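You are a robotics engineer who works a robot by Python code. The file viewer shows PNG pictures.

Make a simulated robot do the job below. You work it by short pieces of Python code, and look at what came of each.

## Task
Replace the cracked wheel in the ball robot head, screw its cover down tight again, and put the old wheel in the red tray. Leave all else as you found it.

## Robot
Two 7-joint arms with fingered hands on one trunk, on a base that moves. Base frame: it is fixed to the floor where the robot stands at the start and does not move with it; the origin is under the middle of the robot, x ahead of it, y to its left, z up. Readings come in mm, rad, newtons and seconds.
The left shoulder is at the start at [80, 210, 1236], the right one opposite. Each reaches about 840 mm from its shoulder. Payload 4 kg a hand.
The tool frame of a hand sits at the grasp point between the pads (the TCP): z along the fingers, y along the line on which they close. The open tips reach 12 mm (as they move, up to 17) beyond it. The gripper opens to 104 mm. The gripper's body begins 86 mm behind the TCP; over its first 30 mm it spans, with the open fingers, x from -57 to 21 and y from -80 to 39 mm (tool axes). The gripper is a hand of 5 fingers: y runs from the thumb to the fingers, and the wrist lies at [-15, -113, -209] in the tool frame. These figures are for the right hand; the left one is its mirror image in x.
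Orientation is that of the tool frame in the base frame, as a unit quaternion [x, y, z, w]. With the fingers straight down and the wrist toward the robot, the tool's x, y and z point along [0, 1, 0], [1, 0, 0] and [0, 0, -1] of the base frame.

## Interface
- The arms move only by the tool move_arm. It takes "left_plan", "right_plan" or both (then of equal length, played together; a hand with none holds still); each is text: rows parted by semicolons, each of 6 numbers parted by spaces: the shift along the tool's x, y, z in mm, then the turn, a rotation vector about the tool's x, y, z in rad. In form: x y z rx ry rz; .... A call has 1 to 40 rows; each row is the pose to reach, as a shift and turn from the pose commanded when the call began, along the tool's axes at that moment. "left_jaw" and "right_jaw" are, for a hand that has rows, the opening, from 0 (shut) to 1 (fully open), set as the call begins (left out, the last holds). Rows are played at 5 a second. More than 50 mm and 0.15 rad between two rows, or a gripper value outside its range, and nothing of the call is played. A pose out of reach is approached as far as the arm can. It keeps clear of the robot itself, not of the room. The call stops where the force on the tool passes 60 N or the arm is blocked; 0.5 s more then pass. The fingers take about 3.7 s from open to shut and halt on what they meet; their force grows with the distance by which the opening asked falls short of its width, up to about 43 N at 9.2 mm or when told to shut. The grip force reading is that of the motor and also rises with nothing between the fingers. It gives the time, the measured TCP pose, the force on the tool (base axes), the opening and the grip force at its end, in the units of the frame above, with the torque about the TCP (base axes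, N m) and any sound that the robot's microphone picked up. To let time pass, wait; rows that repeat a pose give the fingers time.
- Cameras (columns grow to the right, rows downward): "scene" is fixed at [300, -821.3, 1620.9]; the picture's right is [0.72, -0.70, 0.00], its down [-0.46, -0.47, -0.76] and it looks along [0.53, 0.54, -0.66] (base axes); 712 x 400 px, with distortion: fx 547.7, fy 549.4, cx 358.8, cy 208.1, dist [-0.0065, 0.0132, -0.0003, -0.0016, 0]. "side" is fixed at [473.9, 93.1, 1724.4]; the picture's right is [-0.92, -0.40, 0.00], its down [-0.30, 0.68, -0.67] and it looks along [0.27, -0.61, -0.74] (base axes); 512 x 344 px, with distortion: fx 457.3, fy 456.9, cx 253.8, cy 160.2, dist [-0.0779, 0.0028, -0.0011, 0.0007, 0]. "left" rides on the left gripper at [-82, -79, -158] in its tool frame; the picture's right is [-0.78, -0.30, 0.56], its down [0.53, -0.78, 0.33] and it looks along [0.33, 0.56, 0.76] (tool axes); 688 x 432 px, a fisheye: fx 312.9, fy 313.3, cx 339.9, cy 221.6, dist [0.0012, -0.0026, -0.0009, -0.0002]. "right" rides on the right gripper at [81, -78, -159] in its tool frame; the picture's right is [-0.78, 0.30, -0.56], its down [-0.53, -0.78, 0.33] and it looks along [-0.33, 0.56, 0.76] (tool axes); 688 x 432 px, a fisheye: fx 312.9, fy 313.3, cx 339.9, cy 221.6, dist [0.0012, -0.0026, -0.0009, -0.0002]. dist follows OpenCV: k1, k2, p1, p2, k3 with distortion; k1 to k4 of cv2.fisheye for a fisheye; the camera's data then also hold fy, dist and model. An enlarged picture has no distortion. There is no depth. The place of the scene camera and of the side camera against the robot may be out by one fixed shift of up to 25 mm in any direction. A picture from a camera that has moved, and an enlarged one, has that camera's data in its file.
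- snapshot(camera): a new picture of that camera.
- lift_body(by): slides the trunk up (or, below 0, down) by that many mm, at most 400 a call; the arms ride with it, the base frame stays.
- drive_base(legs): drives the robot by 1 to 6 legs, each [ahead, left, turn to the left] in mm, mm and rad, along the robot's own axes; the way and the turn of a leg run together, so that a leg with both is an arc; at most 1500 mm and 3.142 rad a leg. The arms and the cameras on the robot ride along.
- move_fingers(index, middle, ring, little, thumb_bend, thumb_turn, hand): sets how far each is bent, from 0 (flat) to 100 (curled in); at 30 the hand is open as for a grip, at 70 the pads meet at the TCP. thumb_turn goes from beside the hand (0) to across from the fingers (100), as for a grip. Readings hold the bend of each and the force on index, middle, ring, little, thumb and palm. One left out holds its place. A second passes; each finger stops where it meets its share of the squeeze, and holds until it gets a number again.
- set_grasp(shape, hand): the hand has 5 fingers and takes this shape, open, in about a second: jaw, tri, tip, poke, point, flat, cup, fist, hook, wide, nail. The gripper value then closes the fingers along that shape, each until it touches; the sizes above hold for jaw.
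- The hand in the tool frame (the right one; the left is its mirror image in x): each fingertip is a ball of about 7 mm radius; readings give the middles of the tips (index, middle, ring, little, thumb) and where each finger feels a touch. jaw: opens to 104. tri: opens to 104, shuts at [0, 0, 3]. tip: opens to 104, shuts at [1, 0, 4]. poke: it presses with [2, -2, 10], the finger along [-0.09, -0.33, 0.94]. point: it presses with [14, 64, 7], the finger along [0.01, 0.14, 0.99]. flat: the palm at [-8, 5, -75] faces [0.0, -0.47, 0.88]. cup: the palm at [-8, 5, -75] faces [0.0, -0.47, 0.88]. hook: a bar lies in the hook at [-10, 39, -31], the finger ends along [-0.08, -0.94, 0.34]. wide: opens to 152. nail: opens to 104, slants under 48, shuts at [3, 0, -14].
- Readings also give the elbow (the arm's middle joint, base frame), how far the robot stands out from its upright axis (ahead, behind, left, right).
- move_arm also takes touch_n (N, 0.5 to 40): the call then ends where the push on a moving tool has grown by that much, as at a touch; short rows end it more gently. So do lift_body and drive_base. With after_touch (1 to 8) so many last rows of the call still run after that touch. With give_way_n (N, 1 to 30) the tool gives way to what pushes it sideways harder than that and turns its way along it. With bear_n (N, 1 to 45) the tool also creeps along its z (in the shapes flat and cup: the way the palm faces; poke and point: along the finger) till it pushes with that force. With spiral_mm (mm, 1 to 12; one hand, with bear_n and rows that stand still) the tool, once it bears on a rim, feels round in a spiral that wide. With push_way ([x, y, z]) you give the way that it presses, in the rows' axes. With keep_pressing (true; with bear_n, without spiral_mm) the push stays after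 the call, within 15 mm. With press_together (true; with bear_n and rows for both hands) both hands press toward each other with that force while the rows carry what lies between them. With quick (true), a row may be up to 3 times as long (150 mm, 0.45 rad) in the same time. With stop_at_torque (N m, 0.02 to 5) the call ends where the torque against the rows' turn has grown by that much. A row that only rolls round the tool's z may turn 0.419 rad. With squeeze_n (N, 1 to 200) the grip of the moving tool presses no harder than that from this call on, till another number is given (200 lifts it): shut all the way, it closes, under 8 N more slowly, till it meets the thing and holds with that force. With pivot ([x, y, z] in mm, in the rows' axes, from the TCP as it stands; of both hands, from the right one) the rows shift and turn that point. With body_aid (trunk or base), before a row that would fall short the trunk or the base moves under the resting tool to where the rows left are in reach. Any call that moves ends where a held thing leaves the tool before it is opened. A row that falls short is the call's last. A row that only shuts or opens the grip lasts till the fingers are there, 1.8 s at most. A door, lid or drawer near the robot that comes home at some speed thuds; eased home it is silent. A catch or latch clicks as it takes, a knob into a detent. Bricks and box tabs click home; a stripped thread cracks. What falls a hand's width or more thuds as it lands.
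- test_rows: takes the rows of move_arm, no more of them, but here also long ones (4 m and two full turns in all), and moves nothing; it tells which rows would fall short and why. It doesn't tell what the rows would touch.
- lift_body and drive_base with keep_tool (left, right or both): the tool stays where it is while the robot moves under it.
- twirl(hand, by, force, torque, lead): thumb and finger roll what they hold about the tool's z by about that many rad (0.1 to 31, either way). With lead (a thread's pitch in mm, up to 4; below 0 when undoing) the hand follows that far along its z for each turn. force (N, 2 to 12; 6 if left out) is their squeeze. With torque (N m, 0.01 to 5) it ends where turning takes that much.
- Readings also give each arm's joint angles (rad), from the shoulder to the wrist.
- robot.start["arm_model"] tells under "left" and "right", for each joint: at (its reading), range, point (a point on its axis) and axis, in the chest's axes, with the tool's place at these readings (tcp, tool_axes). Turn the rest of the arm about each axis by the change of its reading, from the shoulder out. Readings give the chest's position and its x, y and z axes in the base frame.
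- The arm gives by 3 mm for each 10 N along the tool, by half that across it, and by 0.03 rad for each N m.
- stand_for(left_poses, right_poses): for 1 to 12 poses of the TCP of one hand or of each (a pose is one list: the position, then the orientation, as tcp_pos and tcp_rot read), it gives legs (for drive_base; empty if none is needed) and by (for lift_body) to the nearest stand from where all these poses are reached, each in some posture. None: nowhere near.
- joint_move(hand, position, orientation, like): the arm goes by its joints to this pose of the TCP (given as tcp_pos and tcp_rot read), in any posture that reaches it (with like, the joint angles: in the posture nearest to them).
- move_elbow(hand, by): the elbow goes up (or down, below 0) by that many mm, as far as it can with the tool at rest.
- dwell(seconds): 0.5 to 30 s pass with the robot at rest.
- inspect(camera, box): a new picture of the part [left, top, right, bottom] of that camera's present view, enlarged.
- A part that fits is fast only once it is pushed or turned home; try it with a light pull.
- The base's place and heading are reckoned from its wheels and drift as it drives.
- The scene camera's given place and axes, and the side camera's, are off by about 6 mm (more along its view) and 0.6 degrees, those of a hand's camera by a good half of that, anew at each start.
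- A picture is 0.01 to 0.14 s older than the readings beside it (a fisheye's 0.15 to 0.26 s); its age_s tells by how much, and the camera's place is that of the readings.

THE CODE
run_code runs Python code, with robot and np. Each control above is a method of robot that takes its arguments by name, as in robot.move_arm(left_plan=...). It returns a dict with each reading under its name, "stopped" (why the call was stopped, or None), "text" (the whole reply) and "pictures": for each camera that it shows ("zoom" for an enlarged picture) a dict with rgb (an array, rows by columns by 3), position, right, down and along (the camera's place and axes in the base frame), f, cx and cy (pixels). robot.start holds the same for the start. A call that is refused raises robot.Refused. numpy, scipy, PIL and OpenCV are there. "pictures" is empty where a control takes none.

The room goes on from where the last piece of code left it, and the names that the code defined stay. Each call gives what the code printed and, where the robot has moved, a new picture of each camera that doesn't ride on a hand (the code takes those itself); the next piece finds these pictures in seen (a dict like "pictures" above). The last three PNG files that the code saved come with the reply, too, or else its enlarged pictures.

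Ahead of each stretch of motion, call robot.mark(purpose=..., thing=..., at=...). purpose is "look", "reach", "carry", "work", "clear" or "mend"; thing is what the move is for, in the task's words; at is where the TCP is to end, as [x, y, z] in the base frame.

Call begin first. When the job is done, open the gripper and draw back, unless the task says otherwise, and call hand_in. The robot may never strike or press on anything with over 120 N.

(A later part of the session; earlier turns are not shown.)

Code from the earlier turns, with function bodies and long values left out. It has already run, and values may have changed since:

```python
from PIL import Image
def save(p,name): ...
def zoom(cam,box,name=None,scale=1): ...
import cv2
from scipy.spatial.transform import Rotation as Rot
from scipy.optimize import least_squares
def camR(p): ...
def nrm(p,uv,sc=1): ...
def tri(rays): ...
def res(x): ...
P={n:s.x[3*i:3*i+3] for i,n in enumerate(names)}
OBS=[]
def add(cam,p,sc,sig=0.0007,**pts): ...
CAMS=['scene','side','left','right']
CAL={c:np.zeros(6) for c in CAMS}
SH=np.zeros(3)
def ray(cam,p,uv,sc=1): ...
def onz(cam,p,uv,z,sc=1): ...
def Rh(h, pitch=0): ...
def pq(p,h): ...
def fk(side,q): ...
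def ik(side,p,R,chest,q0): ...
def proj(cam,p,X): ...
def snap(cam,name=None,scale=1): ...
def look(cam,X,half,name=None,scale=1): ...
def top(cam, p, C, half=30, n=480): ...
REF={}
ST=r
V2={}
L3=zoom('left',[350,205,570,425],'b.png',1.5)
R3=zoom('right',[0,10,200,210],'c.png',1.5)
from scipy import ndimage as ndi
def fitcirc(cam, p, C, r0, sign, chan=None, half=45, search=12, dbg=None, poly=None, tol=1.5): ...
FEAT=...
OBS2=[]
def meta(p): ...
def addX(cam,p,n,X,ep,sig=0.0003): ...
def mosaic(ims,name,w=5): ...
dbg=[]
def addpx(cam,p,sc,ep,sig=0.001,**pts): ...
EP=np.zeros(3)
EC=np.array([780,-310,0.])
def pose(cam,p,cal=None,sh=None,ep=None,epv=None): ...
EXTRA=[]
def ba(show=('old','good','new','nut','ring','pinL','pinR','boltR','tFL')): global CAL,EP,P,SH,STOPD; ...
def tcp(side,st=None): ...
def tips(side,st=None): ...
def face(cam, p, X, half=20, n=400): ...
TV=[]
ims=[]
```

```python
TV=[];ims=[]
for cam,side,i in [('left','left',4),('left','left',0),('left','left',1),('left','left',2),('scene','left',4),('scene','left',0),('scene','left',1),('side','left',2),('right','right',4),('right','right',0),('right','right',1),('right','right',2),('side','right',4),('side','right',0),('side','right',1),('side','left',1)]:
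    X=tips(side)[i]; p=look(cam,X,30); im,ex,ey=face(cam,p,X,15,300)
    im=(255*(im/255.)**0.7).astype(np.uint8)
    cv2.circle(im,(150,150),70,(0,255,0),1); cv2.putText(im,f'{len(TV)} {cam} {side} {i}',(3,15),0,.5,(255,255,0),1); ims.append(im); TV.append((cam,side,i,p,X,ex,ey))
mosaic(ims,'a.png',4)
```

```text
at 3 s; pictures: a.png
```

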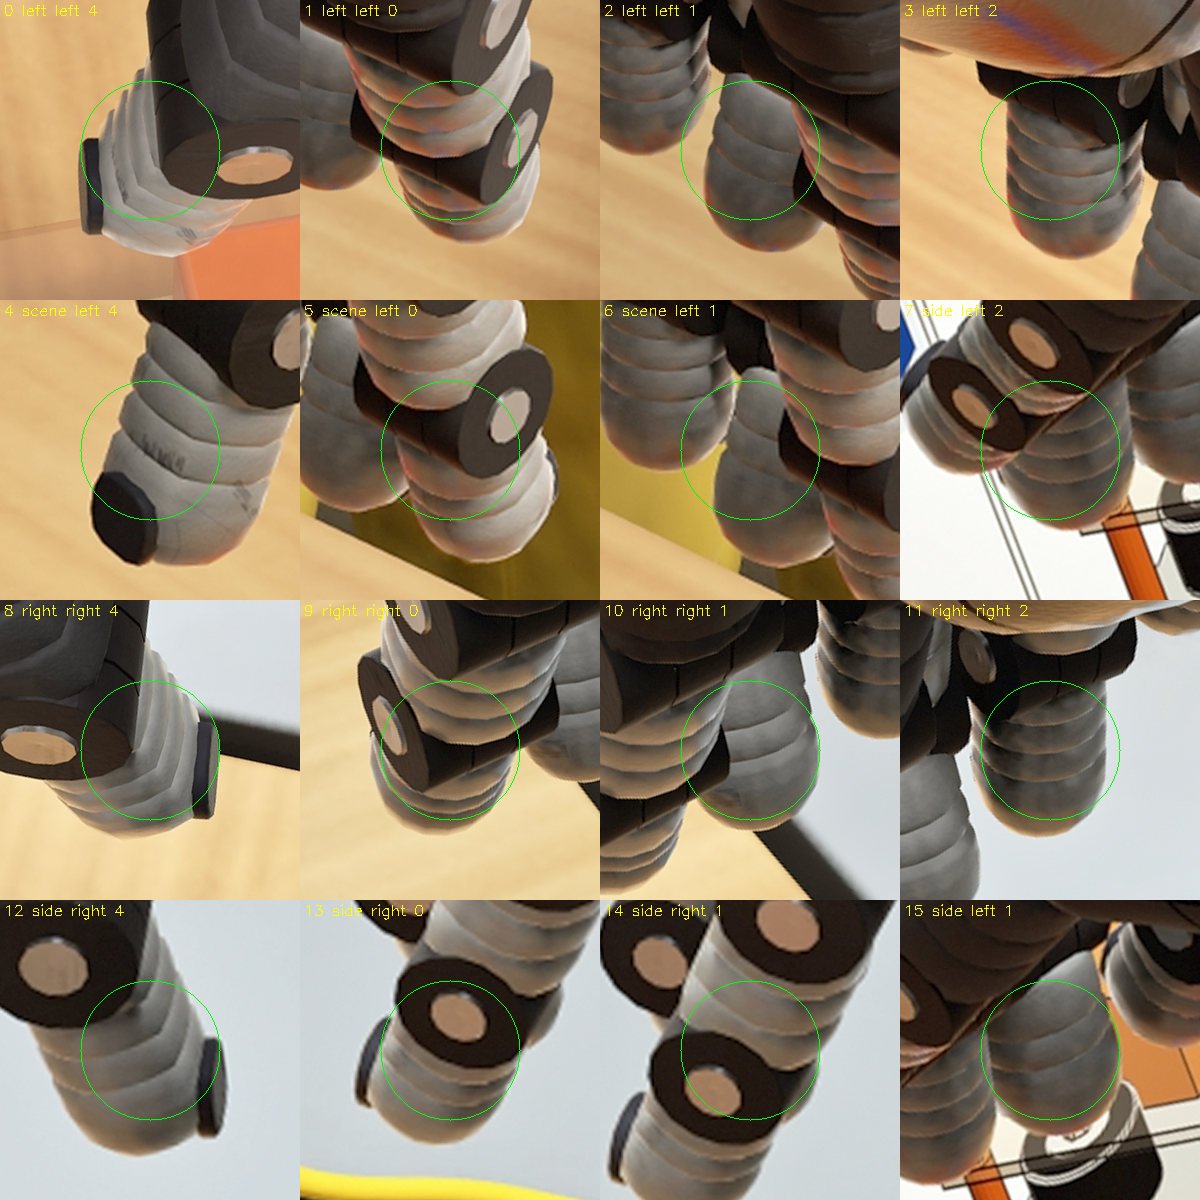

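```python
offs={0:(2.2,2.8),1:(2,2.7),2:(1.9,3.6),3:(2.3,4.2),4:(3.8,3.7),5:(2.9,4.4),6:(3.1,4.7),7:(1.9,1.4),8:(-2,1),9:(-1.1,1.9),10:(.2,1.5),11:(-1.1,2.1),12:(-1.8,2.8),13:(-1.2,2.8),15:(.5,1.8)}
KN=[]
for k,(a,b) in offs.items():
    cam,side,i,p,X,ex,ey=TV[k]; R,t=pose(cam,p); m=R.T@(X+a*ex+b*ey-t); KN.append((cam,meta(p),X,m/np.linalg.norm(m)))
def known(Xs,cal,sh,e):
    r=[]
    for cam,p,X,m in KN:
        R,t=pose(cam,p,cal,sh,1,e); q=R.T@(X-t); r.append((q-m*np.linalg.norm(q))/1.2)
    return np.concatenate(r)
EXTRA[:]=[known]
ba()
# motion helpers
from scipy.spatial.transform import Slerp
CMD={s:tcp(s) for s in('left','right')}
def rows_to(side,poses):
    p0,R0=CMD[side]
    return '; '.join(' '.join(f'{v:.2f}' for v in R0.T@(p-p0))+' '+' '.join(f'{v:.4f}' for v in Rot.from_matrix(R0.T@R).as_rotvec()) for p,R in poses)
def path(side,via,R1=None,step=30,rstep=0.11,n=None,ease=True):
    # smooth Bezier curve through control points; turn spread along the way
    p0,R0=CMD[side]; R1=R0 if R1 is None else R1; C=np.array([p0]+[np.array(v,float) for v in via])
    def bez(u):
        c=C
        while len(c)>1: c=c[:-1]*(1-u)+c[1:]*u
        return c[0]
    us=np.linspace(0,1,200); pts=np.array([bez(u) for u in us]); s=np.r_[0,np.cumsum(np.linalg.norm(np.diff(pts,axis=0),axis=1))]
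    ang=np.linalg.norm(Rot.from_matrix(R0.T@R1).as_rotvec())
    if n is None: n=max(1,int(np.ceil(max(s[-1]/step,ang/rstep))))
    f=np.arange(1,n+1)/n
    if ease: f=0.5*f+0.5*(3*f**2-2*f**3)
    sl=Slerp([0,1],Rot.from_matrix([R0,R1]))
    return [(bez(np.interp(x*s[-1],s,us)) if s[-1]>1e-6 else p0,sl(min(x,1)).as_matrix()) for x in f]
def brief(r,sides):
    print('stopped:',r['stopped'],'t',r.get('t'))
    for s in sides:
        t,R=tcp(s,r); print(s,'tcp',t,'cmd',CMD[s][0],'rot err',Rot.from_matrix(R@CMD[s][1].T).as_rotvec()*57.3,'F',r[s+'_force'],'T',r[s+'_ft_torque'],'w',r[s+'_gripper_width'],'g',r[s+'_grasp_force'],'ff',r[s+'_finger forces'])
        print('  tips',r[s+'_fingertips'],'q',r[s+'_joint angles'])
    for l in r['text'].split('\n'):
        if l.split(':')[0] not in robot.start: print('  >',l)
def go(left=None,right=None,**kw):
    global ST
    a={}
    if left is not None: a['left_plan']=rows_to('left',left)
    if right is not None: a['right_plan']=rows_to('right',right)
    r=robot.move_arm(**a,**kw); ST=r
    for s,ps in (('left',left),('right',right)):
        if ps is not None:
            CMD[s]=(np.array(ps[-1][0]),ps[-1][1])
            if r['stopped'] or any(k in kw for k in('bear_n','give_way_n')): print('planned',CMD[s][0]); CMD[s]=tcp(s,r)
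    brief(r,[s for s,ps in(('left',left),('right',right)) if ps is not None]); return r
ps=path('left',[P['nut']+[0,0,110],P['nut']+[0,0,50]],Rh(-55))
print(robot.test_rows(left_plan=rows_to('left',ps))['text'])
```

```text
old [ 717.04 -358.88  973.45] +- [0.63 0.57 1.24]
good [ 718.88 -270.92  973.47] +- [0.67 0.69 1.25]
new [722.98 -23.88 910.08] +- [1.31 1.49 1.94]
nut [ 861.19 -318.18 1008.59] +- [0.85 0.62 1.21]
ring [ 793.15 -316.58 1013.24] +- [0.68 0.59 1.14]
pinL [ 699.82 -238.31  993.85] +- [0.76 0.79 1.29]
pinR [ 696.33 -389.96  994.91] +- [0.66 0.61 1.26]
boltR [ 756.22 -412.49  884.92] +- [0.86 0.68 1.73]
tFL [1215.13  133.64  877.92] +- [3.96 3.78 3.15]
[[-2.24 -1.86 -9.3   0.44  0.22 -0.04]
 [-0.28  0.37  7.53 -0.11  0.15 -0.14]
 [-6.2   0.88  1.13 -0.22 -0.22 -0.03]
 [ 2.94  2.31 -1.25 -0.09  0.02  0.03]] [-16.1    7.78  16.27] [ 0.77 -3.63 -0.13] 48.9 214
every row is in reach
left fingertips at the last pose, as now bent (base frame): [[888.0, -367.0, 1057.0], [902.0, -358.0, 1056.0], [917.0, -349.0, 1060.0], [927.0, -338.0, 1079.0], [826.0, -268.0, 1058.0]]
at 3 s; pictures: scene, side
```

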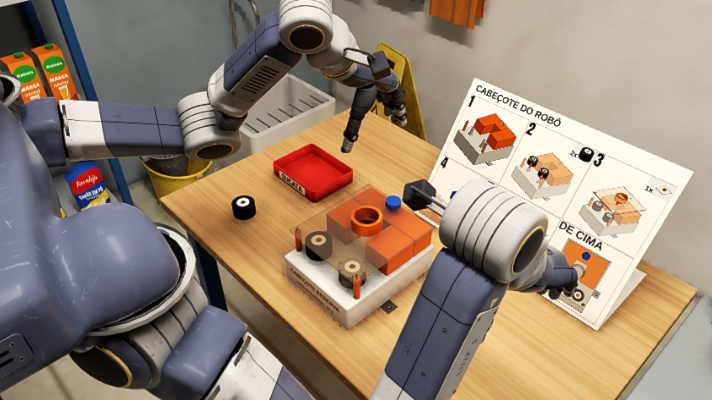

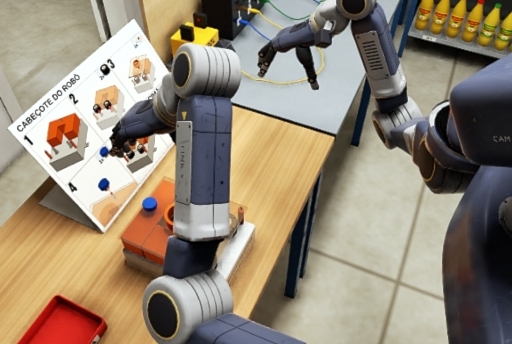

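```python
tgt=P['nut']+[0,0,40]
robot.mark(purpose='reach',thing="cover's thumb screw",at=[float(v) for v in tgt])
r=robot.set_grasp(shape='tip',hand='left'); brief(r,['left']); print(r['left_bend'])
r=go(left=path('left',[P['nut']+[0,0,110],tgt],Rh(-55)),left_jaw=0.46); print(r['left_bend'],r['left_elbow'],r['chest position'])
a=snap('left');b=snap('right'); Image.fromarray(np.vstack([a['rgb'],b['rgb']]).astype(np.uint8)).save('a.png')
```

```text
stopped: None t 3.6
left tcp [ 805.9 -314.9 1179.3] cmd [ 807.  -316.3 1178.3] rot err [-0.08 -0.08  0.  ] F [0.3, 0.1, 0.2] T [-0.04, 0.0, -0.01] w 97.3 g 0.1 ff [0.0, 0.0, 0.0, 0.0, 0.0, 0.0]
  tips [[-0.2, 58.0, 2.5], [8.4, -2.7, -46.3], [25.3, -7.0, -53.5], [35.9, -9.6, -56.7], [-0.1, -59.2, 2.2]] q [-0.316, 1.393, -0.611, 1.265, 0.267, -2.011, 0.808]
[31.0, 92.0, 94.0, 92.0, 33.0, 97.0]
stopped: None t 6.7
left tcp [ 859.3 -316.6 1048.7] cmd [ 861.19 -318.18 1048.59] rot err [-0.04 -0.25 -0.2 ] F [-0.3, 0.9, -0.6] T [-0.01, 0.01, 0.01] w 47.6 g 0.1 ff [0.1, 0.0, 0.1, 0.0, 0.0, 0.1]
  tips [[-0.3, 30.6, 4.3], [9.1, -2.7, -46.5], [24.4, -6.6, -55.0], [36.6, -7.6, -62.3], [0.5, -31.8, 3.8]] q [-0.12, 1.129, -0.543, 1.119, 0.731, -1.471, -0.232]
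  > left joints allow a turn about the tool's z of: [1.047, -2.094]
[51.0, 93.0, 95.0, 96.0, 52.0, 100.0] [619.5, -44.1, 1095.5] [276.9, -232.0, 1236.3]
at 7 s; pictures: scene, side, a.png
```

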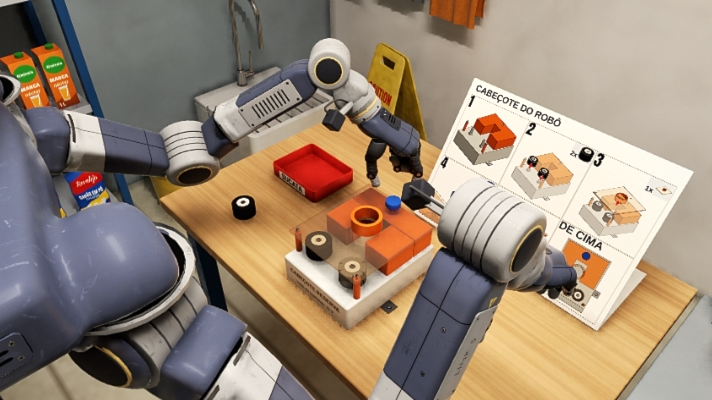

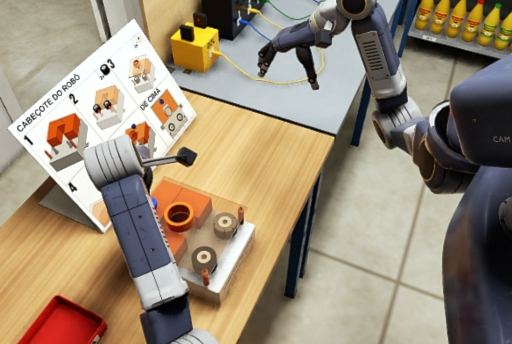

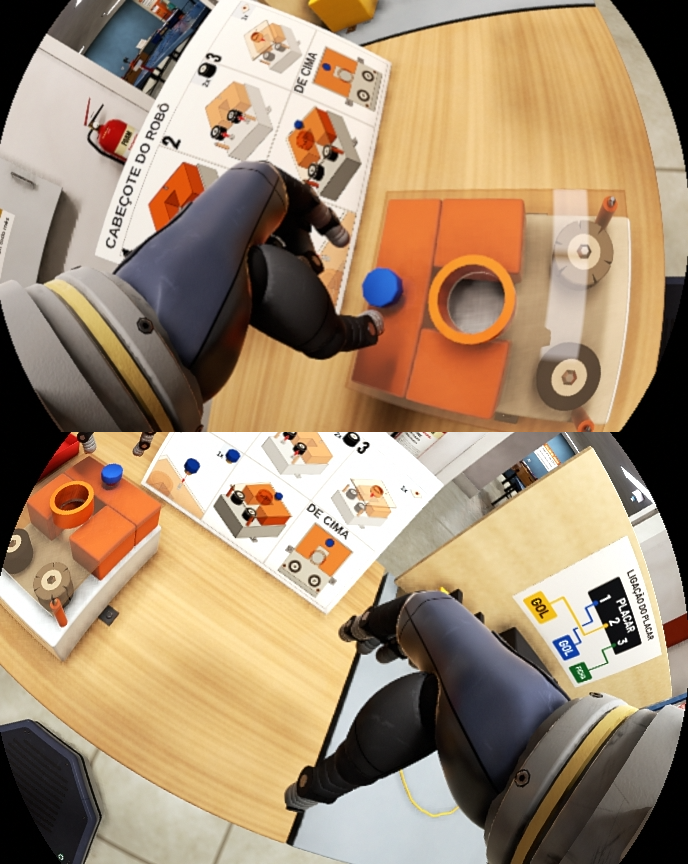

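```python
def measure(cam,ns,ep=1,name=None,addit=True):
    dbg=[];out={}
    for n in ns:
        try: p=look(cam,P[n],42)
        except Exception as e: print(n,e); continue
        X,rad,cnt=fitcirc(cam,p,P[n],dbg=dbg,search=6,**FEAT[n]); print(cam,n,X-P[n],round(rad,2),cnt); out[n]=(X,p)
        if addit and cnt>(50 if n=='nut' else 80): addX(cam,p,n,X,ep,0.0008 if n=='nut' else 0.0004)
    if name: mosaic(dbg,name,len(dbg))
    return out
M=measure('left',['nut','ring','old','good'],name='a.png')
ba()
TV=[];ims=[]
for cam,side,i in [('left','left',4),('left','left',0),('scene','left',4),('right','left',4),('right','left',0)]:
    X=tips(side)[i]; p=look(cam,X,30); im,ex,ey=face(cam,p,X,15,300)
    im=(255*(im/255.)**0.7).astype(np.uint8)
    cv2.circle(im,(150,150),70,(0,255,0),1); cv2.putText(im,f'{len(TV)} {cam} {side} {i}',(3,15),0,.5,(255,255,0),1); ims.append(im); TV.append((cam,side,i,p,X,ex,ey))
ims.append(top('left',M['nut'][1],P['nut'],25,300))
mosaic(ims,'b.png',3)
def circ(C,r,n=48,ph=0):
    th=np.radians(ph)+np.linspace(0,2*np.pi,n+1); return np.array(C)+r*np.c_[np.cos(th),np.sin(th),0*th]
def overlay(cam,p,curves,name=None,scale=1.5,gamma=1):
    im=cv2.resize((255*(np.asarray(p['rgb'])/255.)**gamma).astype(np.uint8),None,fx=scale,fy=scale,interpolation=cv2.INTER_CUBIC)
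    for c in curves:
        uv=(proj(cam,p,c)+.5)*scale-.5; cv2.polylines(im,[np.round(uv*16).astype(np.int32)],False,(0,255,0),1,cv2.LINE_AA,4)
    if name: Image.fromarray(im).save(name)
    return im
N_=P['nut']
overlay('scene',REF['scene','nut'],[circ(N_,15,10,-1),circ(N_-[0,0,12],15,10,-1),circ(N_-[0,0,20],8)],'c.png');
```

```text
left nut [-0.12  2.64  0.  ] 14.86 88
left ring [-0.06  2.71  0.  ] 21.82 91
left old [0.12 2.86 0.  ] 12.94 120
left good [0.23 2.61 0.  ] 12.99 120
old [ 717.5  -358.17  971.93] +- [0.55 0.52 1.06]
good [ 719.33 -269.89  971.95] +- [0.6  0.6  1.07]
new [723.38 -21.9  908.27] +- [1.22 1.27 1.7 ]
nut [ 862.24 -317.28 1007.21] +- [0.72 0.54 1.04]
ring [ 793.89 -315.69 1011.88] +- [0.59 0.52 0.98]
pinL [ 700.14 -237.16  992.45] +- [0.71 0.7  1.15]
pinR [ 696.72 -389.39  993.47] +- [0.6  0.58 1.12]
boltR [ 756.85 -411.98  883.06] +- [0.76 0.63 1.55]
tFL [1217.25  136.16  876.09] +- [3.81 3.59 2.92]
[[-1.61 -1.75 -9.59  0.43  0.21 -0.05]
 [-0.11  0.64  5.5  -0.19  0.02 -0.1 ]
 [-6.38  0.28  1.7  -0.26 -0.24 -0.05]
 [ 2.97  2.34 -0.92 -0.09  0.02  0.02]] [-16.17   6.3   17.37] [-0.52 -2.56 -0.14] 53.1 226
at 7 s; pictures: a.png, b.png, c.png
```

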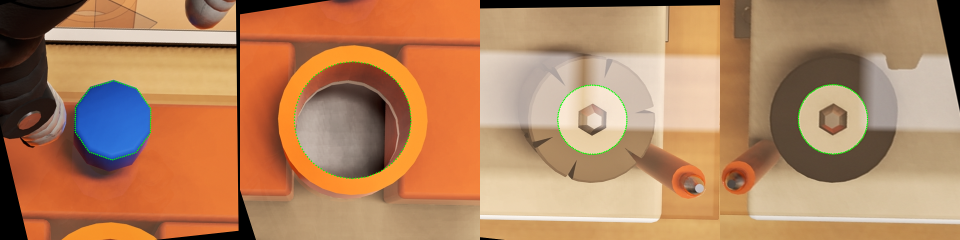

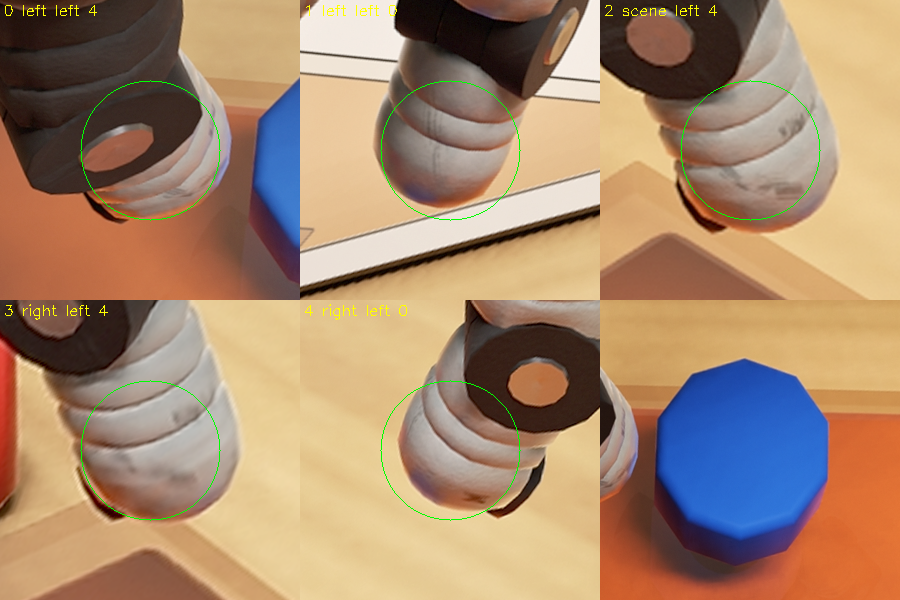

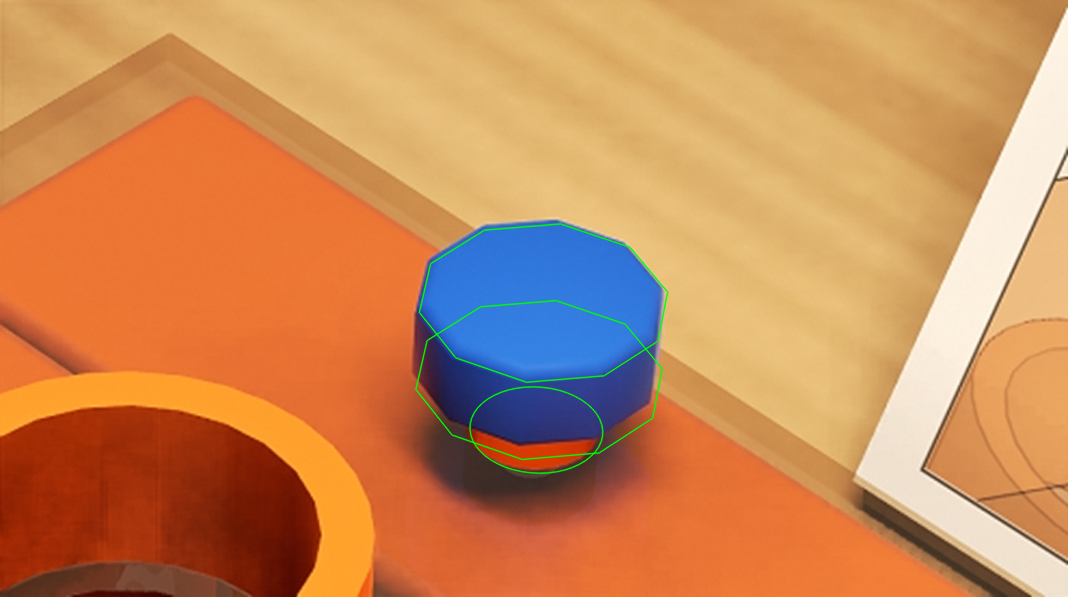

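```python
CMD['left']=(CMD['left'][0]+[-1.3,1.1,0.3],Rot.from_rotvec(np.radians([-.04,-.15,-.1])).as_matrix()@CMD['left'][1])
NUT=np.array([862.2,-317.0,1006.5])
robot.mark(purpose='reach',thing="cover's thumb screw",at=NUT.tolist())
r=go(left=path('left',[NUT+[0,0,25],NUT],Rh(-55),step=12),left_jaw=0.37)
look('left',P['nut'],45,'a.png'); look('right',P['nut'],45,'b.png');
```

```text
stopped: None t 8.0
left tcp [ 862.3 -316.1 1009.2] cmd [ 862.2 -317.  1006.5] rot err [-0.04 -0.25 -0.2 ] F [1.1, 0.3, 0.4] T [0.03, -0.01, -0.03] w 39.8 g 0.2 ff [0.0, 0.0, 0.0, 0.1, 0.0, 0.0]
  tips [[-0.3, 25.9, 4.2], [9.0, -4.9, -46.6], [24.4, -6.6, -55.0], [36.6, -7.6, -62.3], [-0.3, -28.3, 3.3]] q [-0.113, 1.049, -0.555, 1.107, 0.707, -1.391, -0.269]
  > left joints allow a turn about the tool's z of: [1.047, -2.094]
at 8 s; pictures: scene, side, a.png, b.png
```

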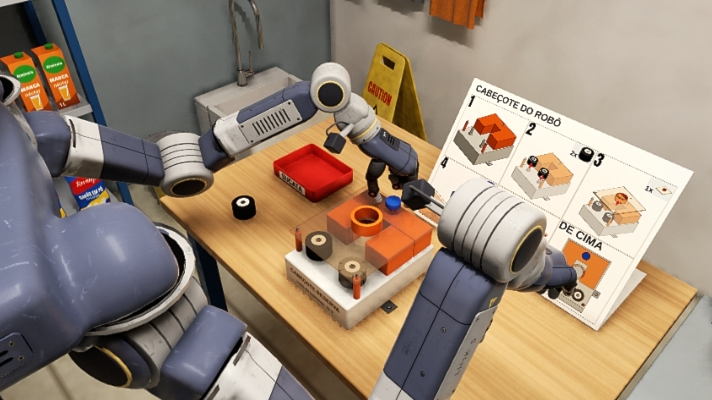

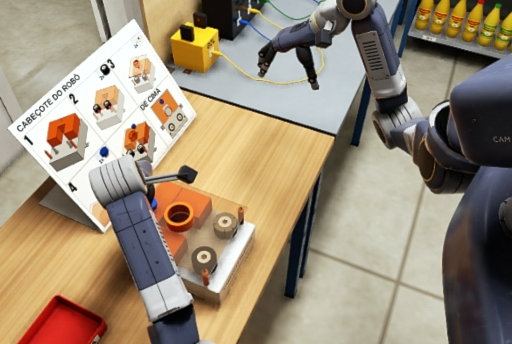

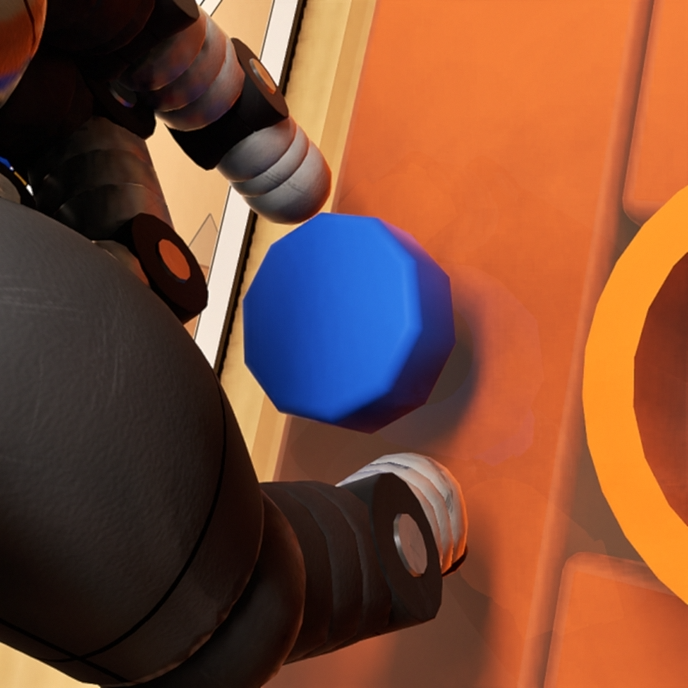

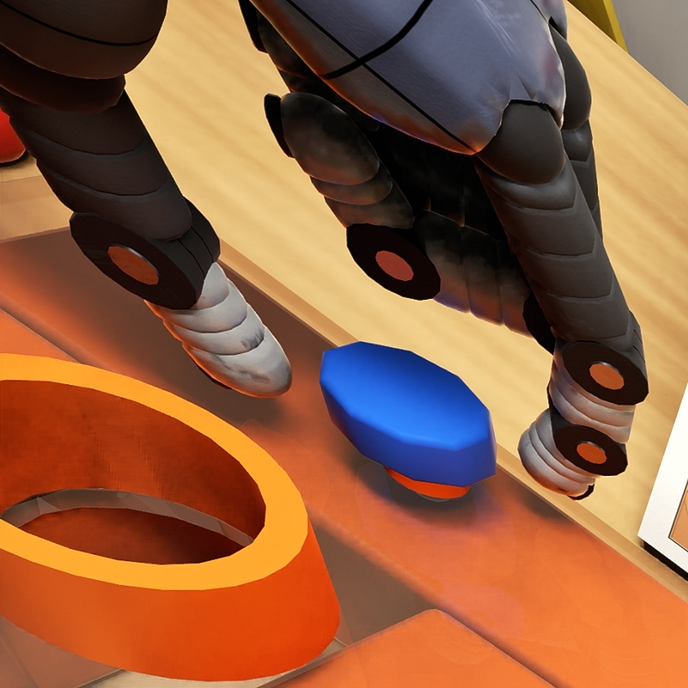

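```python
MOUNT={'left':np.array([-81.7,-79.2,-158.2]),'right':np.array([81.2,-78,-159.2])}
def camtcp(side,p):
    t,R=tcp(side); return p['position']-R@MOUNT[side]
M=measure('left',['nut','ring','old','good'],name='a.png'); print(camtcp('left',M['nut'][1]))
ba(show=('old','nut','ring'))
for k,v in STOPD.items(): print(k[:2],v*[1,1,1,1e3,1e3,1e3])
def tipviews(L,name):
    global TV
    TV=[];ims=[]
    for cam,side,i in L:
        X=tips(side)[i]; p=look(cam,X,30); im,ex,ey=face(cam,p,X,15,300)
        im=(255*(im/255.)**0.7).astype(np.uint8)
        cv2.circle(im,(150,150),70,(0,255,0),1); cv2.putText(im,f'{len(TV)} {cam} {side} {i}',(3,15),0,.5,(255,255,0),1); ims.append(im); TV.append((cam,side,i,p,X,ex,ey))
    mosaic(ims,name,3)
tipviews([('left','left',4),('left','left',0),('scene','left',4),('right','left',4),('right','left',0)],'b.png')
print(tips('left')[[0,4]])
```

```text
left nut [ 2.03 -1.16  0.  ] 15.29 55
left ring [ 1.33 -1.34  0.  ] 22.04 90
left old [ 1.29 -1.52  0.  ] 13.05 120
left good [ 1.1  -1.36  0.  ] 13.09 120
[ 862.19 -316.71 1007.21]
old [ 717.61 -358.61  972.52] +- [0.53 0.49 0.95]
nut [ 862.15 -317.76 1007.85] +- [0.66 0.49 0.94]
ring [ 793.83 -316.19 1012.46] +- [0.56 0.47 0.88]
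[[-1.96 -1.77 -9.47  0.46  0.25 -0.08]
 [-0.21  0.49  6.52 -0.13  0.06 -0.07]
 [-6.17  0.61  1.45 -0.2  -0.21 -0.05]
 [ 2.87  2.45 -0.9  -0.06  0.06  0.03]] [-16.61   7.03  16.52] [ 0.21 -2.92 -0.12] 58.0 238
('left', 0) [ 0.01 -0.07 -0.07 -0.15 -0.1  -0.06]
('right', 0) [ 0.01  0.04 -0.22 -0.2   0.65  0.25]
('left', 1) [-0.02  0.8   0.14  1.32 -0.03  0.77]
('right', 1) [-0.04 -0.18  0.27  0.15 -0.67 -0.35]
('left', 1) [ 0.3  -1.58  0.28 -0.99 -0.43  0.55]
('left', 1) [-0.62  0.48 -0.26  0.55  1.19 -1.02]
[[ 876.85 -337.54 1005.08]
 [ 845.92 -293.04 1005.81]]
at 8 s; pictures: a.png, b.png
```

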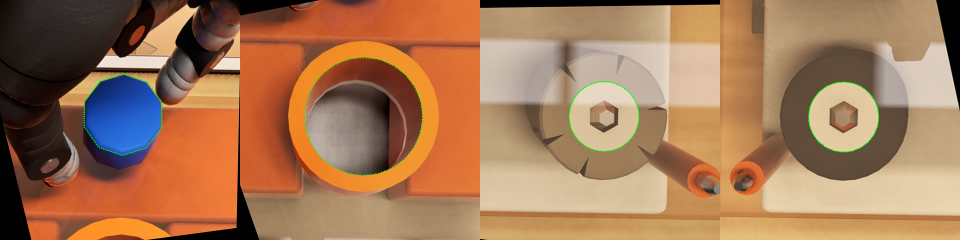

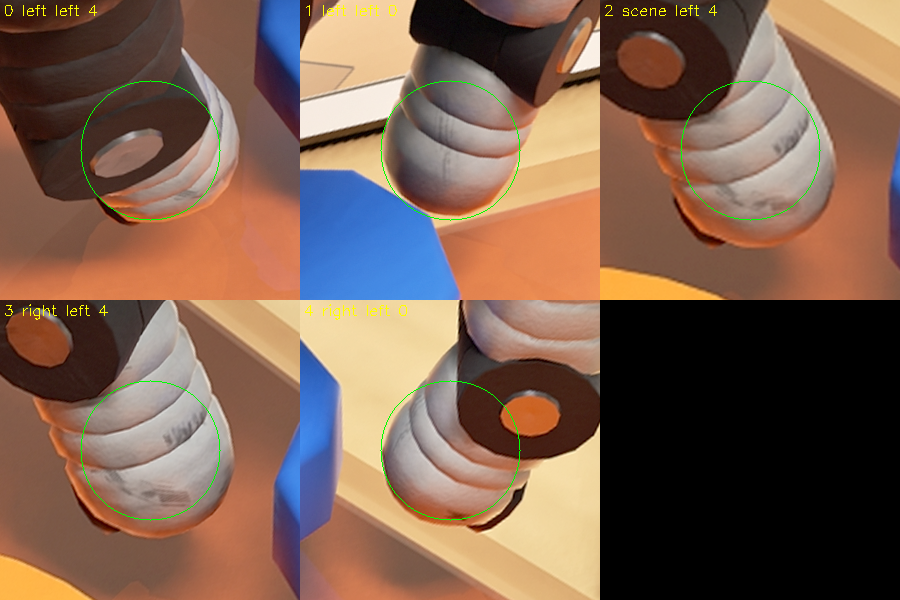

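```python
NB={c:look(c,P['nut'],35) for c in('scene','right')}
robot.mark(purpose='work',thing="cover's thumb screw",at=(NUT+[0,0,1]).tolist())
r=robot.twirl(hand='left',by=-6.0,force=9,lead=-1.0); ST=r; brief(r,['left'])
NA={c:look(c,P['nut'],35) for c in('scene','right')}
mosaic([face(c,D[c],P['nut']-[0,0,8],30,500)[0] for c in('scene','right') for D in (NB,NA)],'a.png',2)
```

```text
stopped: None t 45.7
left tcp [ 861.3 -318.1 1008.6] cmd [ 862.2 -317.  1006.5] rot err [-0.15  0.08 44.13] F [0.6, -0.9, 0.5] T [0.02, -0.01, 0.01] w 37.2 g 0.1 ff [0.1, 0.1, 0.0, 0.0, 0.0, 0.1]
  tips [[-0.7, 26.5, 3.9], [9.1, -4.1, -47.9], [25.2, -7.3, -56.2], [36.3, -8.5, -63.1], [0.7, -26.0, 2.7]] q [-0.33, 0.977, -0.435, 1.204, 0.059, -1.545, 0.531]
  > left_mean force: [0.32, -0.02, -0.17]
  > right_mean force: [0.06, 0.08, 0.0]
  > fingers rolled: -6.004
  > strokes: 5
at 46 s; pictures: scene, side, a.png
```

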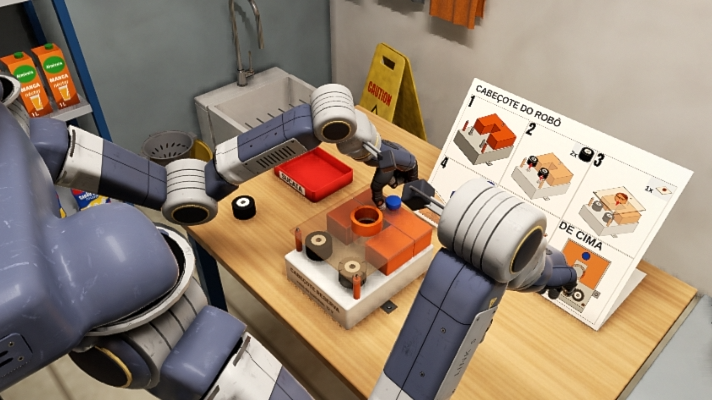

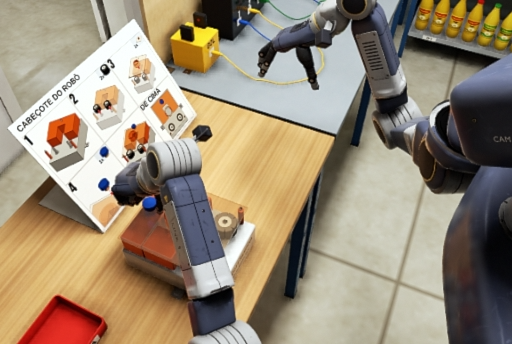

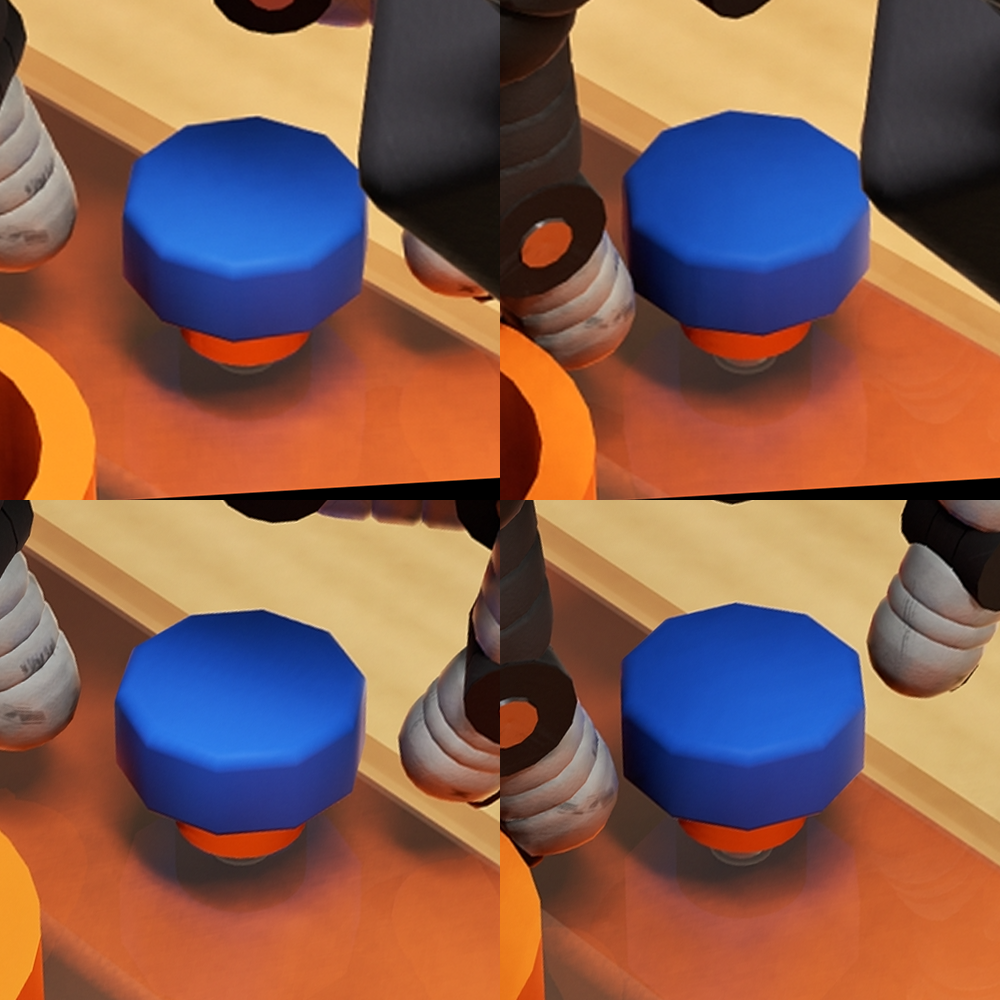

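```python
CMD['left']=(NUT+[0,0,0.95],Rh(-55+44.1))
robot.mark(purpose='work',thing="cover's thumb screw",at=(NUT+[0,0,6]).tolist())
r=go(left=path('left',[NUT+[0,-0.5,0.5]],Rh(-68),rstep=0.11))
r=robot.twirl(hand='left',by=-30.1,force=8,lead=-1.0); ST=r; brief(r,['left'])
NA={c:look(c,P['nut'],35) for c in('scene','right')}
mosaic([face(c,D[c],P['nut']-[0,0,8],30,500)[0] for c in('scene','right') for D in (NB,NA)],'a.png',2)
```

```text
stopped: None t 48.1
left tcp [ 862.3 -318.8 1009. ] cmd [ 862.2 -317.5 1007. ] rot err [0.   0.   0.37] F [0.1, -0.3, -0.6] T [0.05, 0.04, 0.02] w 37.2 g 0.0 ff [0.1, 0.0, 0.0, 0.1, 0.0, 0.0]
  tips [[-0.7, 26.5, 3.9], [10.1, -2.7, -47.8], [25.2, -7.3, -56.2], [36.3, -9.0, -61.9], [0.7, -26.0, 2.7]] q [-0.195, 1.07, -0.358, 0.988, 0.723, -1.47, -0.586]
  > left joints allow a turn about the tool's z of: [0.698, -2.269]
stopped: None t 117.0
left tcp [ 861.6 -317.5 1012.2] cmd [ 862.2 -317.5 1007. ] rot err [  0.32   0.47 110.83] F [0.6, -0.4, -0.5] T [-0.05, -0.03, -0.02] w 34.0 g 0.0 ff [0.0, 0.0, 0.1, 0.0, 0.0, 0.1]
  tips [[-1.0, 24.1, 4.5], [10.1, -2.7, -47.8], [24.6, -6.3, -56.6], [35.4, -8.6, -63.8], [0.3, -25.5, 3.3]] q [-0.639, 1.19, -0.204, 0.728, -0.459, -1.817, 1.339]
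  > left_mean force: [0.14, -0.52, -0.51]
  > right_mean force: [-0.02, -0.12, -0.09]
  > fingers rolled: -11.345
  > strokes: 8
at 117 s; pictures: scene, side, a.png
```

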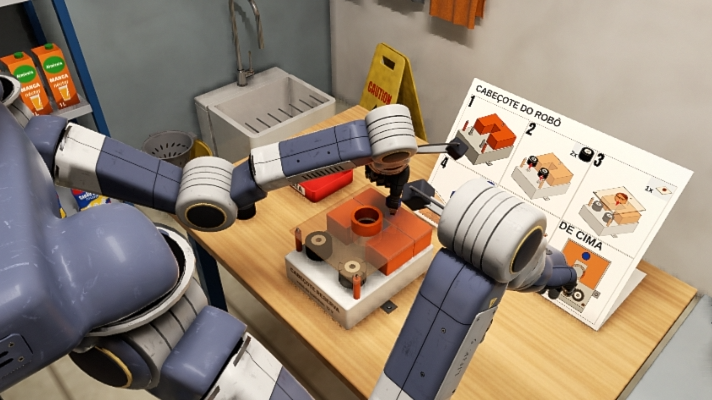

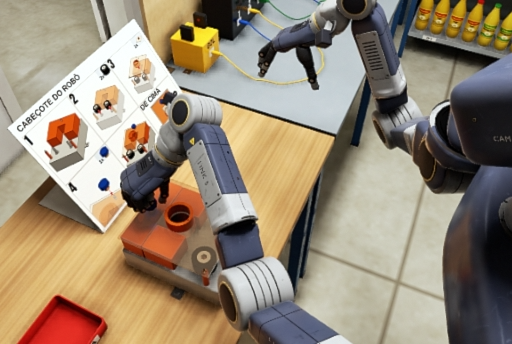

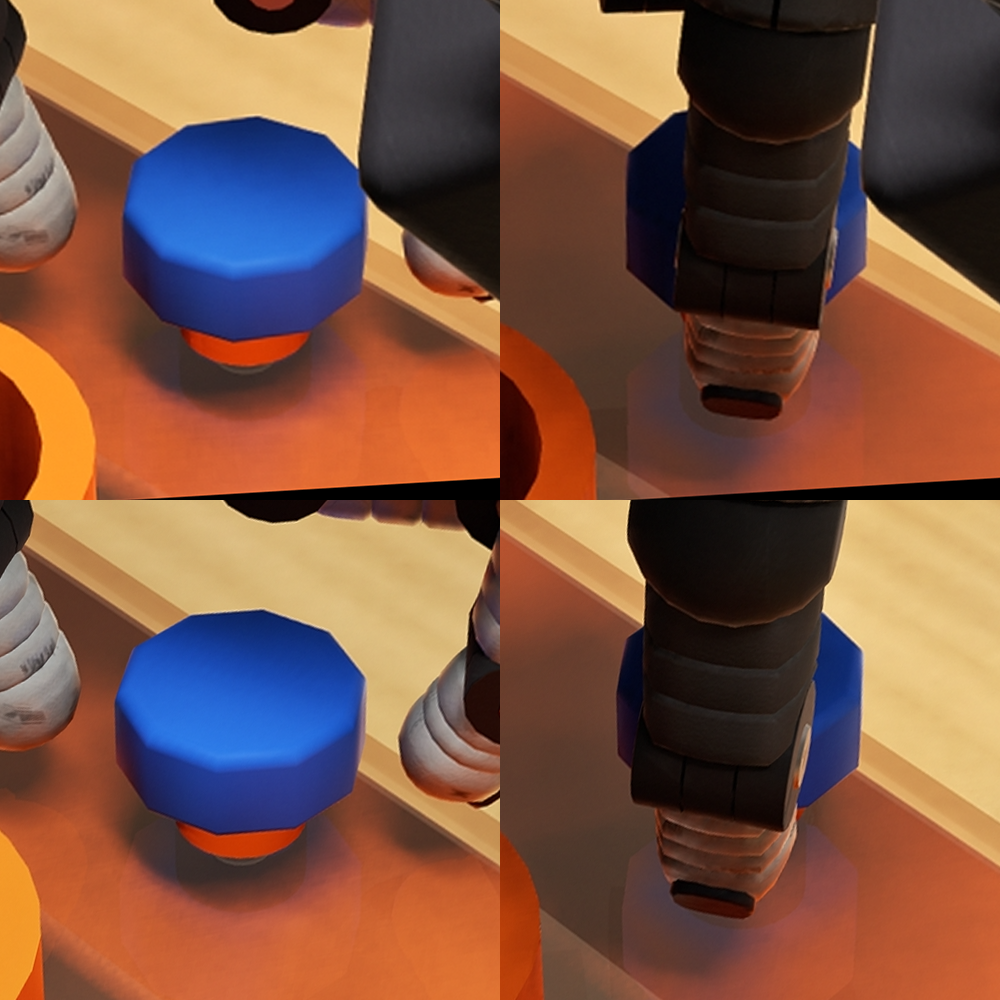

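```python
print(r['text'])
a=snap('left');b=snap('right'); Image.fromarray(np.vstack([a['rgb'],b['rgb']]).astype(np.uint8)).save('a.png')
print(camtcp('left',a))
p=look('left',P['nut'],40)
overlay('left',p,[circ(P['nut']+[0,0,2.8],15)],'b.png',1);
```

```text
t: 117.0
left_tcp_pos: [861.6, -317.5, 1012.2]
left_tcp_rot: [0.4, 0.916, -0.003, -0.003]
left_force: [0.6, -0.4, -0.5]
left_mean force: [0.14, -0.52, -0.51]
left_ft_torque: [-0.05, -0.03, -0.02]
left_gripper_width: 34.0
left_grasp_force: 0.0
left_shape: tip
left_bend: [56.0, 94.0, 96.0, 98.0, 57.0, 100.0]
left_finger forces: [0.0, 0.0, 0.1, 0.0, 0.0, 0.1]
left_fingertips: [[-1.0, 24.1, 4.5], [10.1, -2.7, -47.8], [24.6, -6.3, -56.6], [35.4, -8.6, -63.8], [0.3, -25.5, 3.3]]
left_joint angles: [-0.639, 1.19, -0.204, 0.728, -0.459, -1.817, 1.339]
left_elbow: [575.8, -181.4, 1108.7]
right_tcp_pos: [698.8, -644.9, 1132.1]
right_tcp_rot: [0.709, 0.705, 0.0, -0.002]
right_force: [-0.3, 0.2, 1.3]
right_mean force: [-0.02, -0.12, -0.09]
right_ft_torque: [0.03, 0.02, -0.01]
right_gripper_width: 103.8
right_grasp_force: 0.1
right_shape: jaw
right_bend: [30.0, 30.0, 30.0, 30.0, 30.0, 97.0]
right_finger forces: [0.0, 0.0, 0.1, 0.0, 0.0, 0.1]
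right_fingertips: [[5.5, 57.9, 2.2], [-10.4, 59.4, 4.4], [-27.6, 59.1, -0.4], [-42.7, 56.9, -19.0], [-0.4, -59.3, 1.1]]
right_joint angles: [1.114, 1.052, -0.443, 1.838, 0.941, -2.016, 0.002]
right_elbow: [453.1, -671.1, 1072.9]
trunk travel left (down, up): [-611.0, 229.0]
robot x, y, heading: [274.4, -230.9, -0.002]
stands out: [632.0, 270.0, 298.0, 511.0]
chest position: [276.6, -232.6, 1236.3]
chest axes: [[1.0, -0.0065, -0.0026], [0.0065, 1.0, 0.0019], [0.0026, -0.0019, 1.0]]
fingers rolled: -11.345
strokes: 8
[ 861.01 -317.63 1010.53]
at 117 s; pictures: a.png, b.png
```

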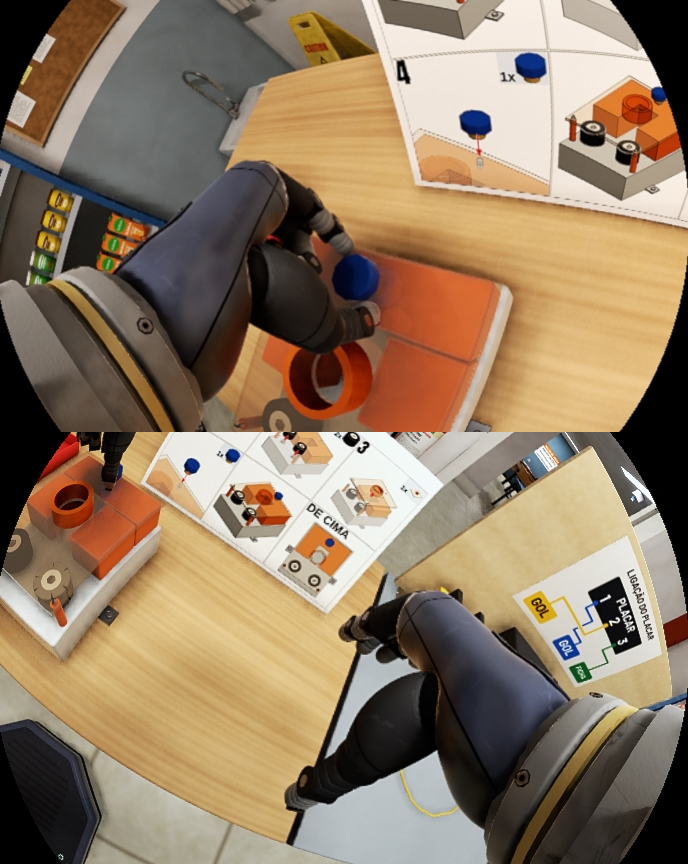

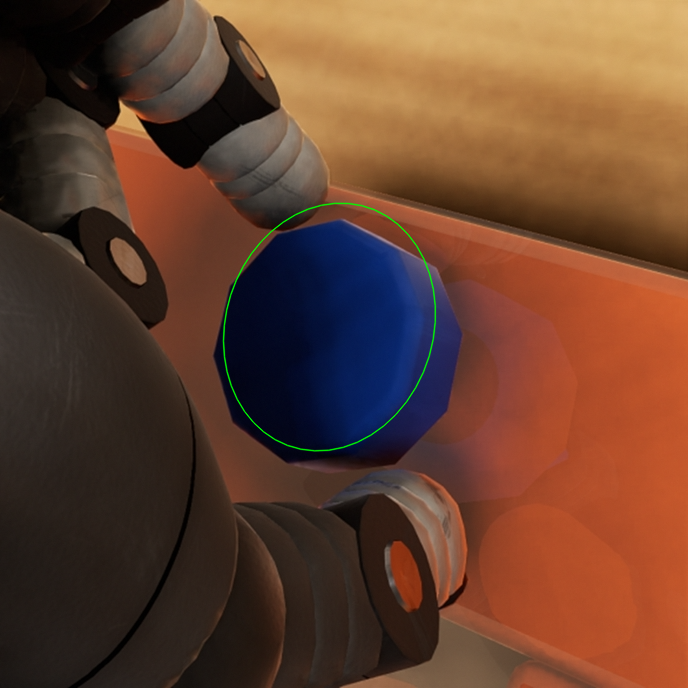

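```python
p=look('left',P['ring'],42); dbg=[]
X,rad,cnt=fitcirc('left',p,P['ring'],dbg=dbg,search=6,**FEAT['ring']); print(X-P['ring'],rad,cnt); H43={'ring':(X,p)}
H43['wide']=zoom('left',[230,220,530,432],'b.png',1.5)
X,rad,cnt=fitcirc('left',H43['wide'],P['good'],dbg=dbg,search=6,**FEAT['good']); print(X-P['good'],rad,cnt); H43['good']=(X,H43['wide'])
mosaic(dbg,'c.png',2)
robot.mark(purpose='work',thing="cover's thumb screw",at=(NUT+[0,0,6]).tolist())
r=robot.twirl(hand='left',by=-30.1,force=8,lead=-1.0); ST=r; brief(r,['left'])
NA={c:look(c,P['nut'],35) for c in('scene','right')}
mosaic([face(c,D[c],P['nut']-[0,0,8],30,400)[0] for c in('scene','right') for D in (NB,NA)],'a.png',2)
```

```text
[-1.76  0.67  0.  ] 21.819187487750057 83
[-1.68  0.48  0.  ] 13.003754253524958 120
stopped: it has come off its thread and is still held t 169.7
left tcp [ 861.5 -316.7 1017.1] cmd [ 862.2 -317.5 1007. ] rot err [  0.82   0.71 111.08] F [0.4, -0.2, 0.0] T [0.0, 0.02, 0.03] w 25.4 g 7.5 ff [7.8, 0.0, 0.1, 0.0, 7.8, 0.0]
  tips [[-0.1, 17.4, 4.4], [8.0, -2.0, -59.1], [24.2, -3.5, -65.0], [36.6, -5.7, -70.5], [-0.8, -19.4, 2.0]] q [-0.66, 1.208, -0.143, 0.712, -0.515, -1.819, 1.318]
  > left_touch: [[-0.3, 14.0, 3.2], -, -, -, [-1.4, -14.8, 2.3]]
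  > fingers rolled: -8.378
  > strokes: 6
at 170 s; pictures: scene, side, b.png, c.png, a.png
```

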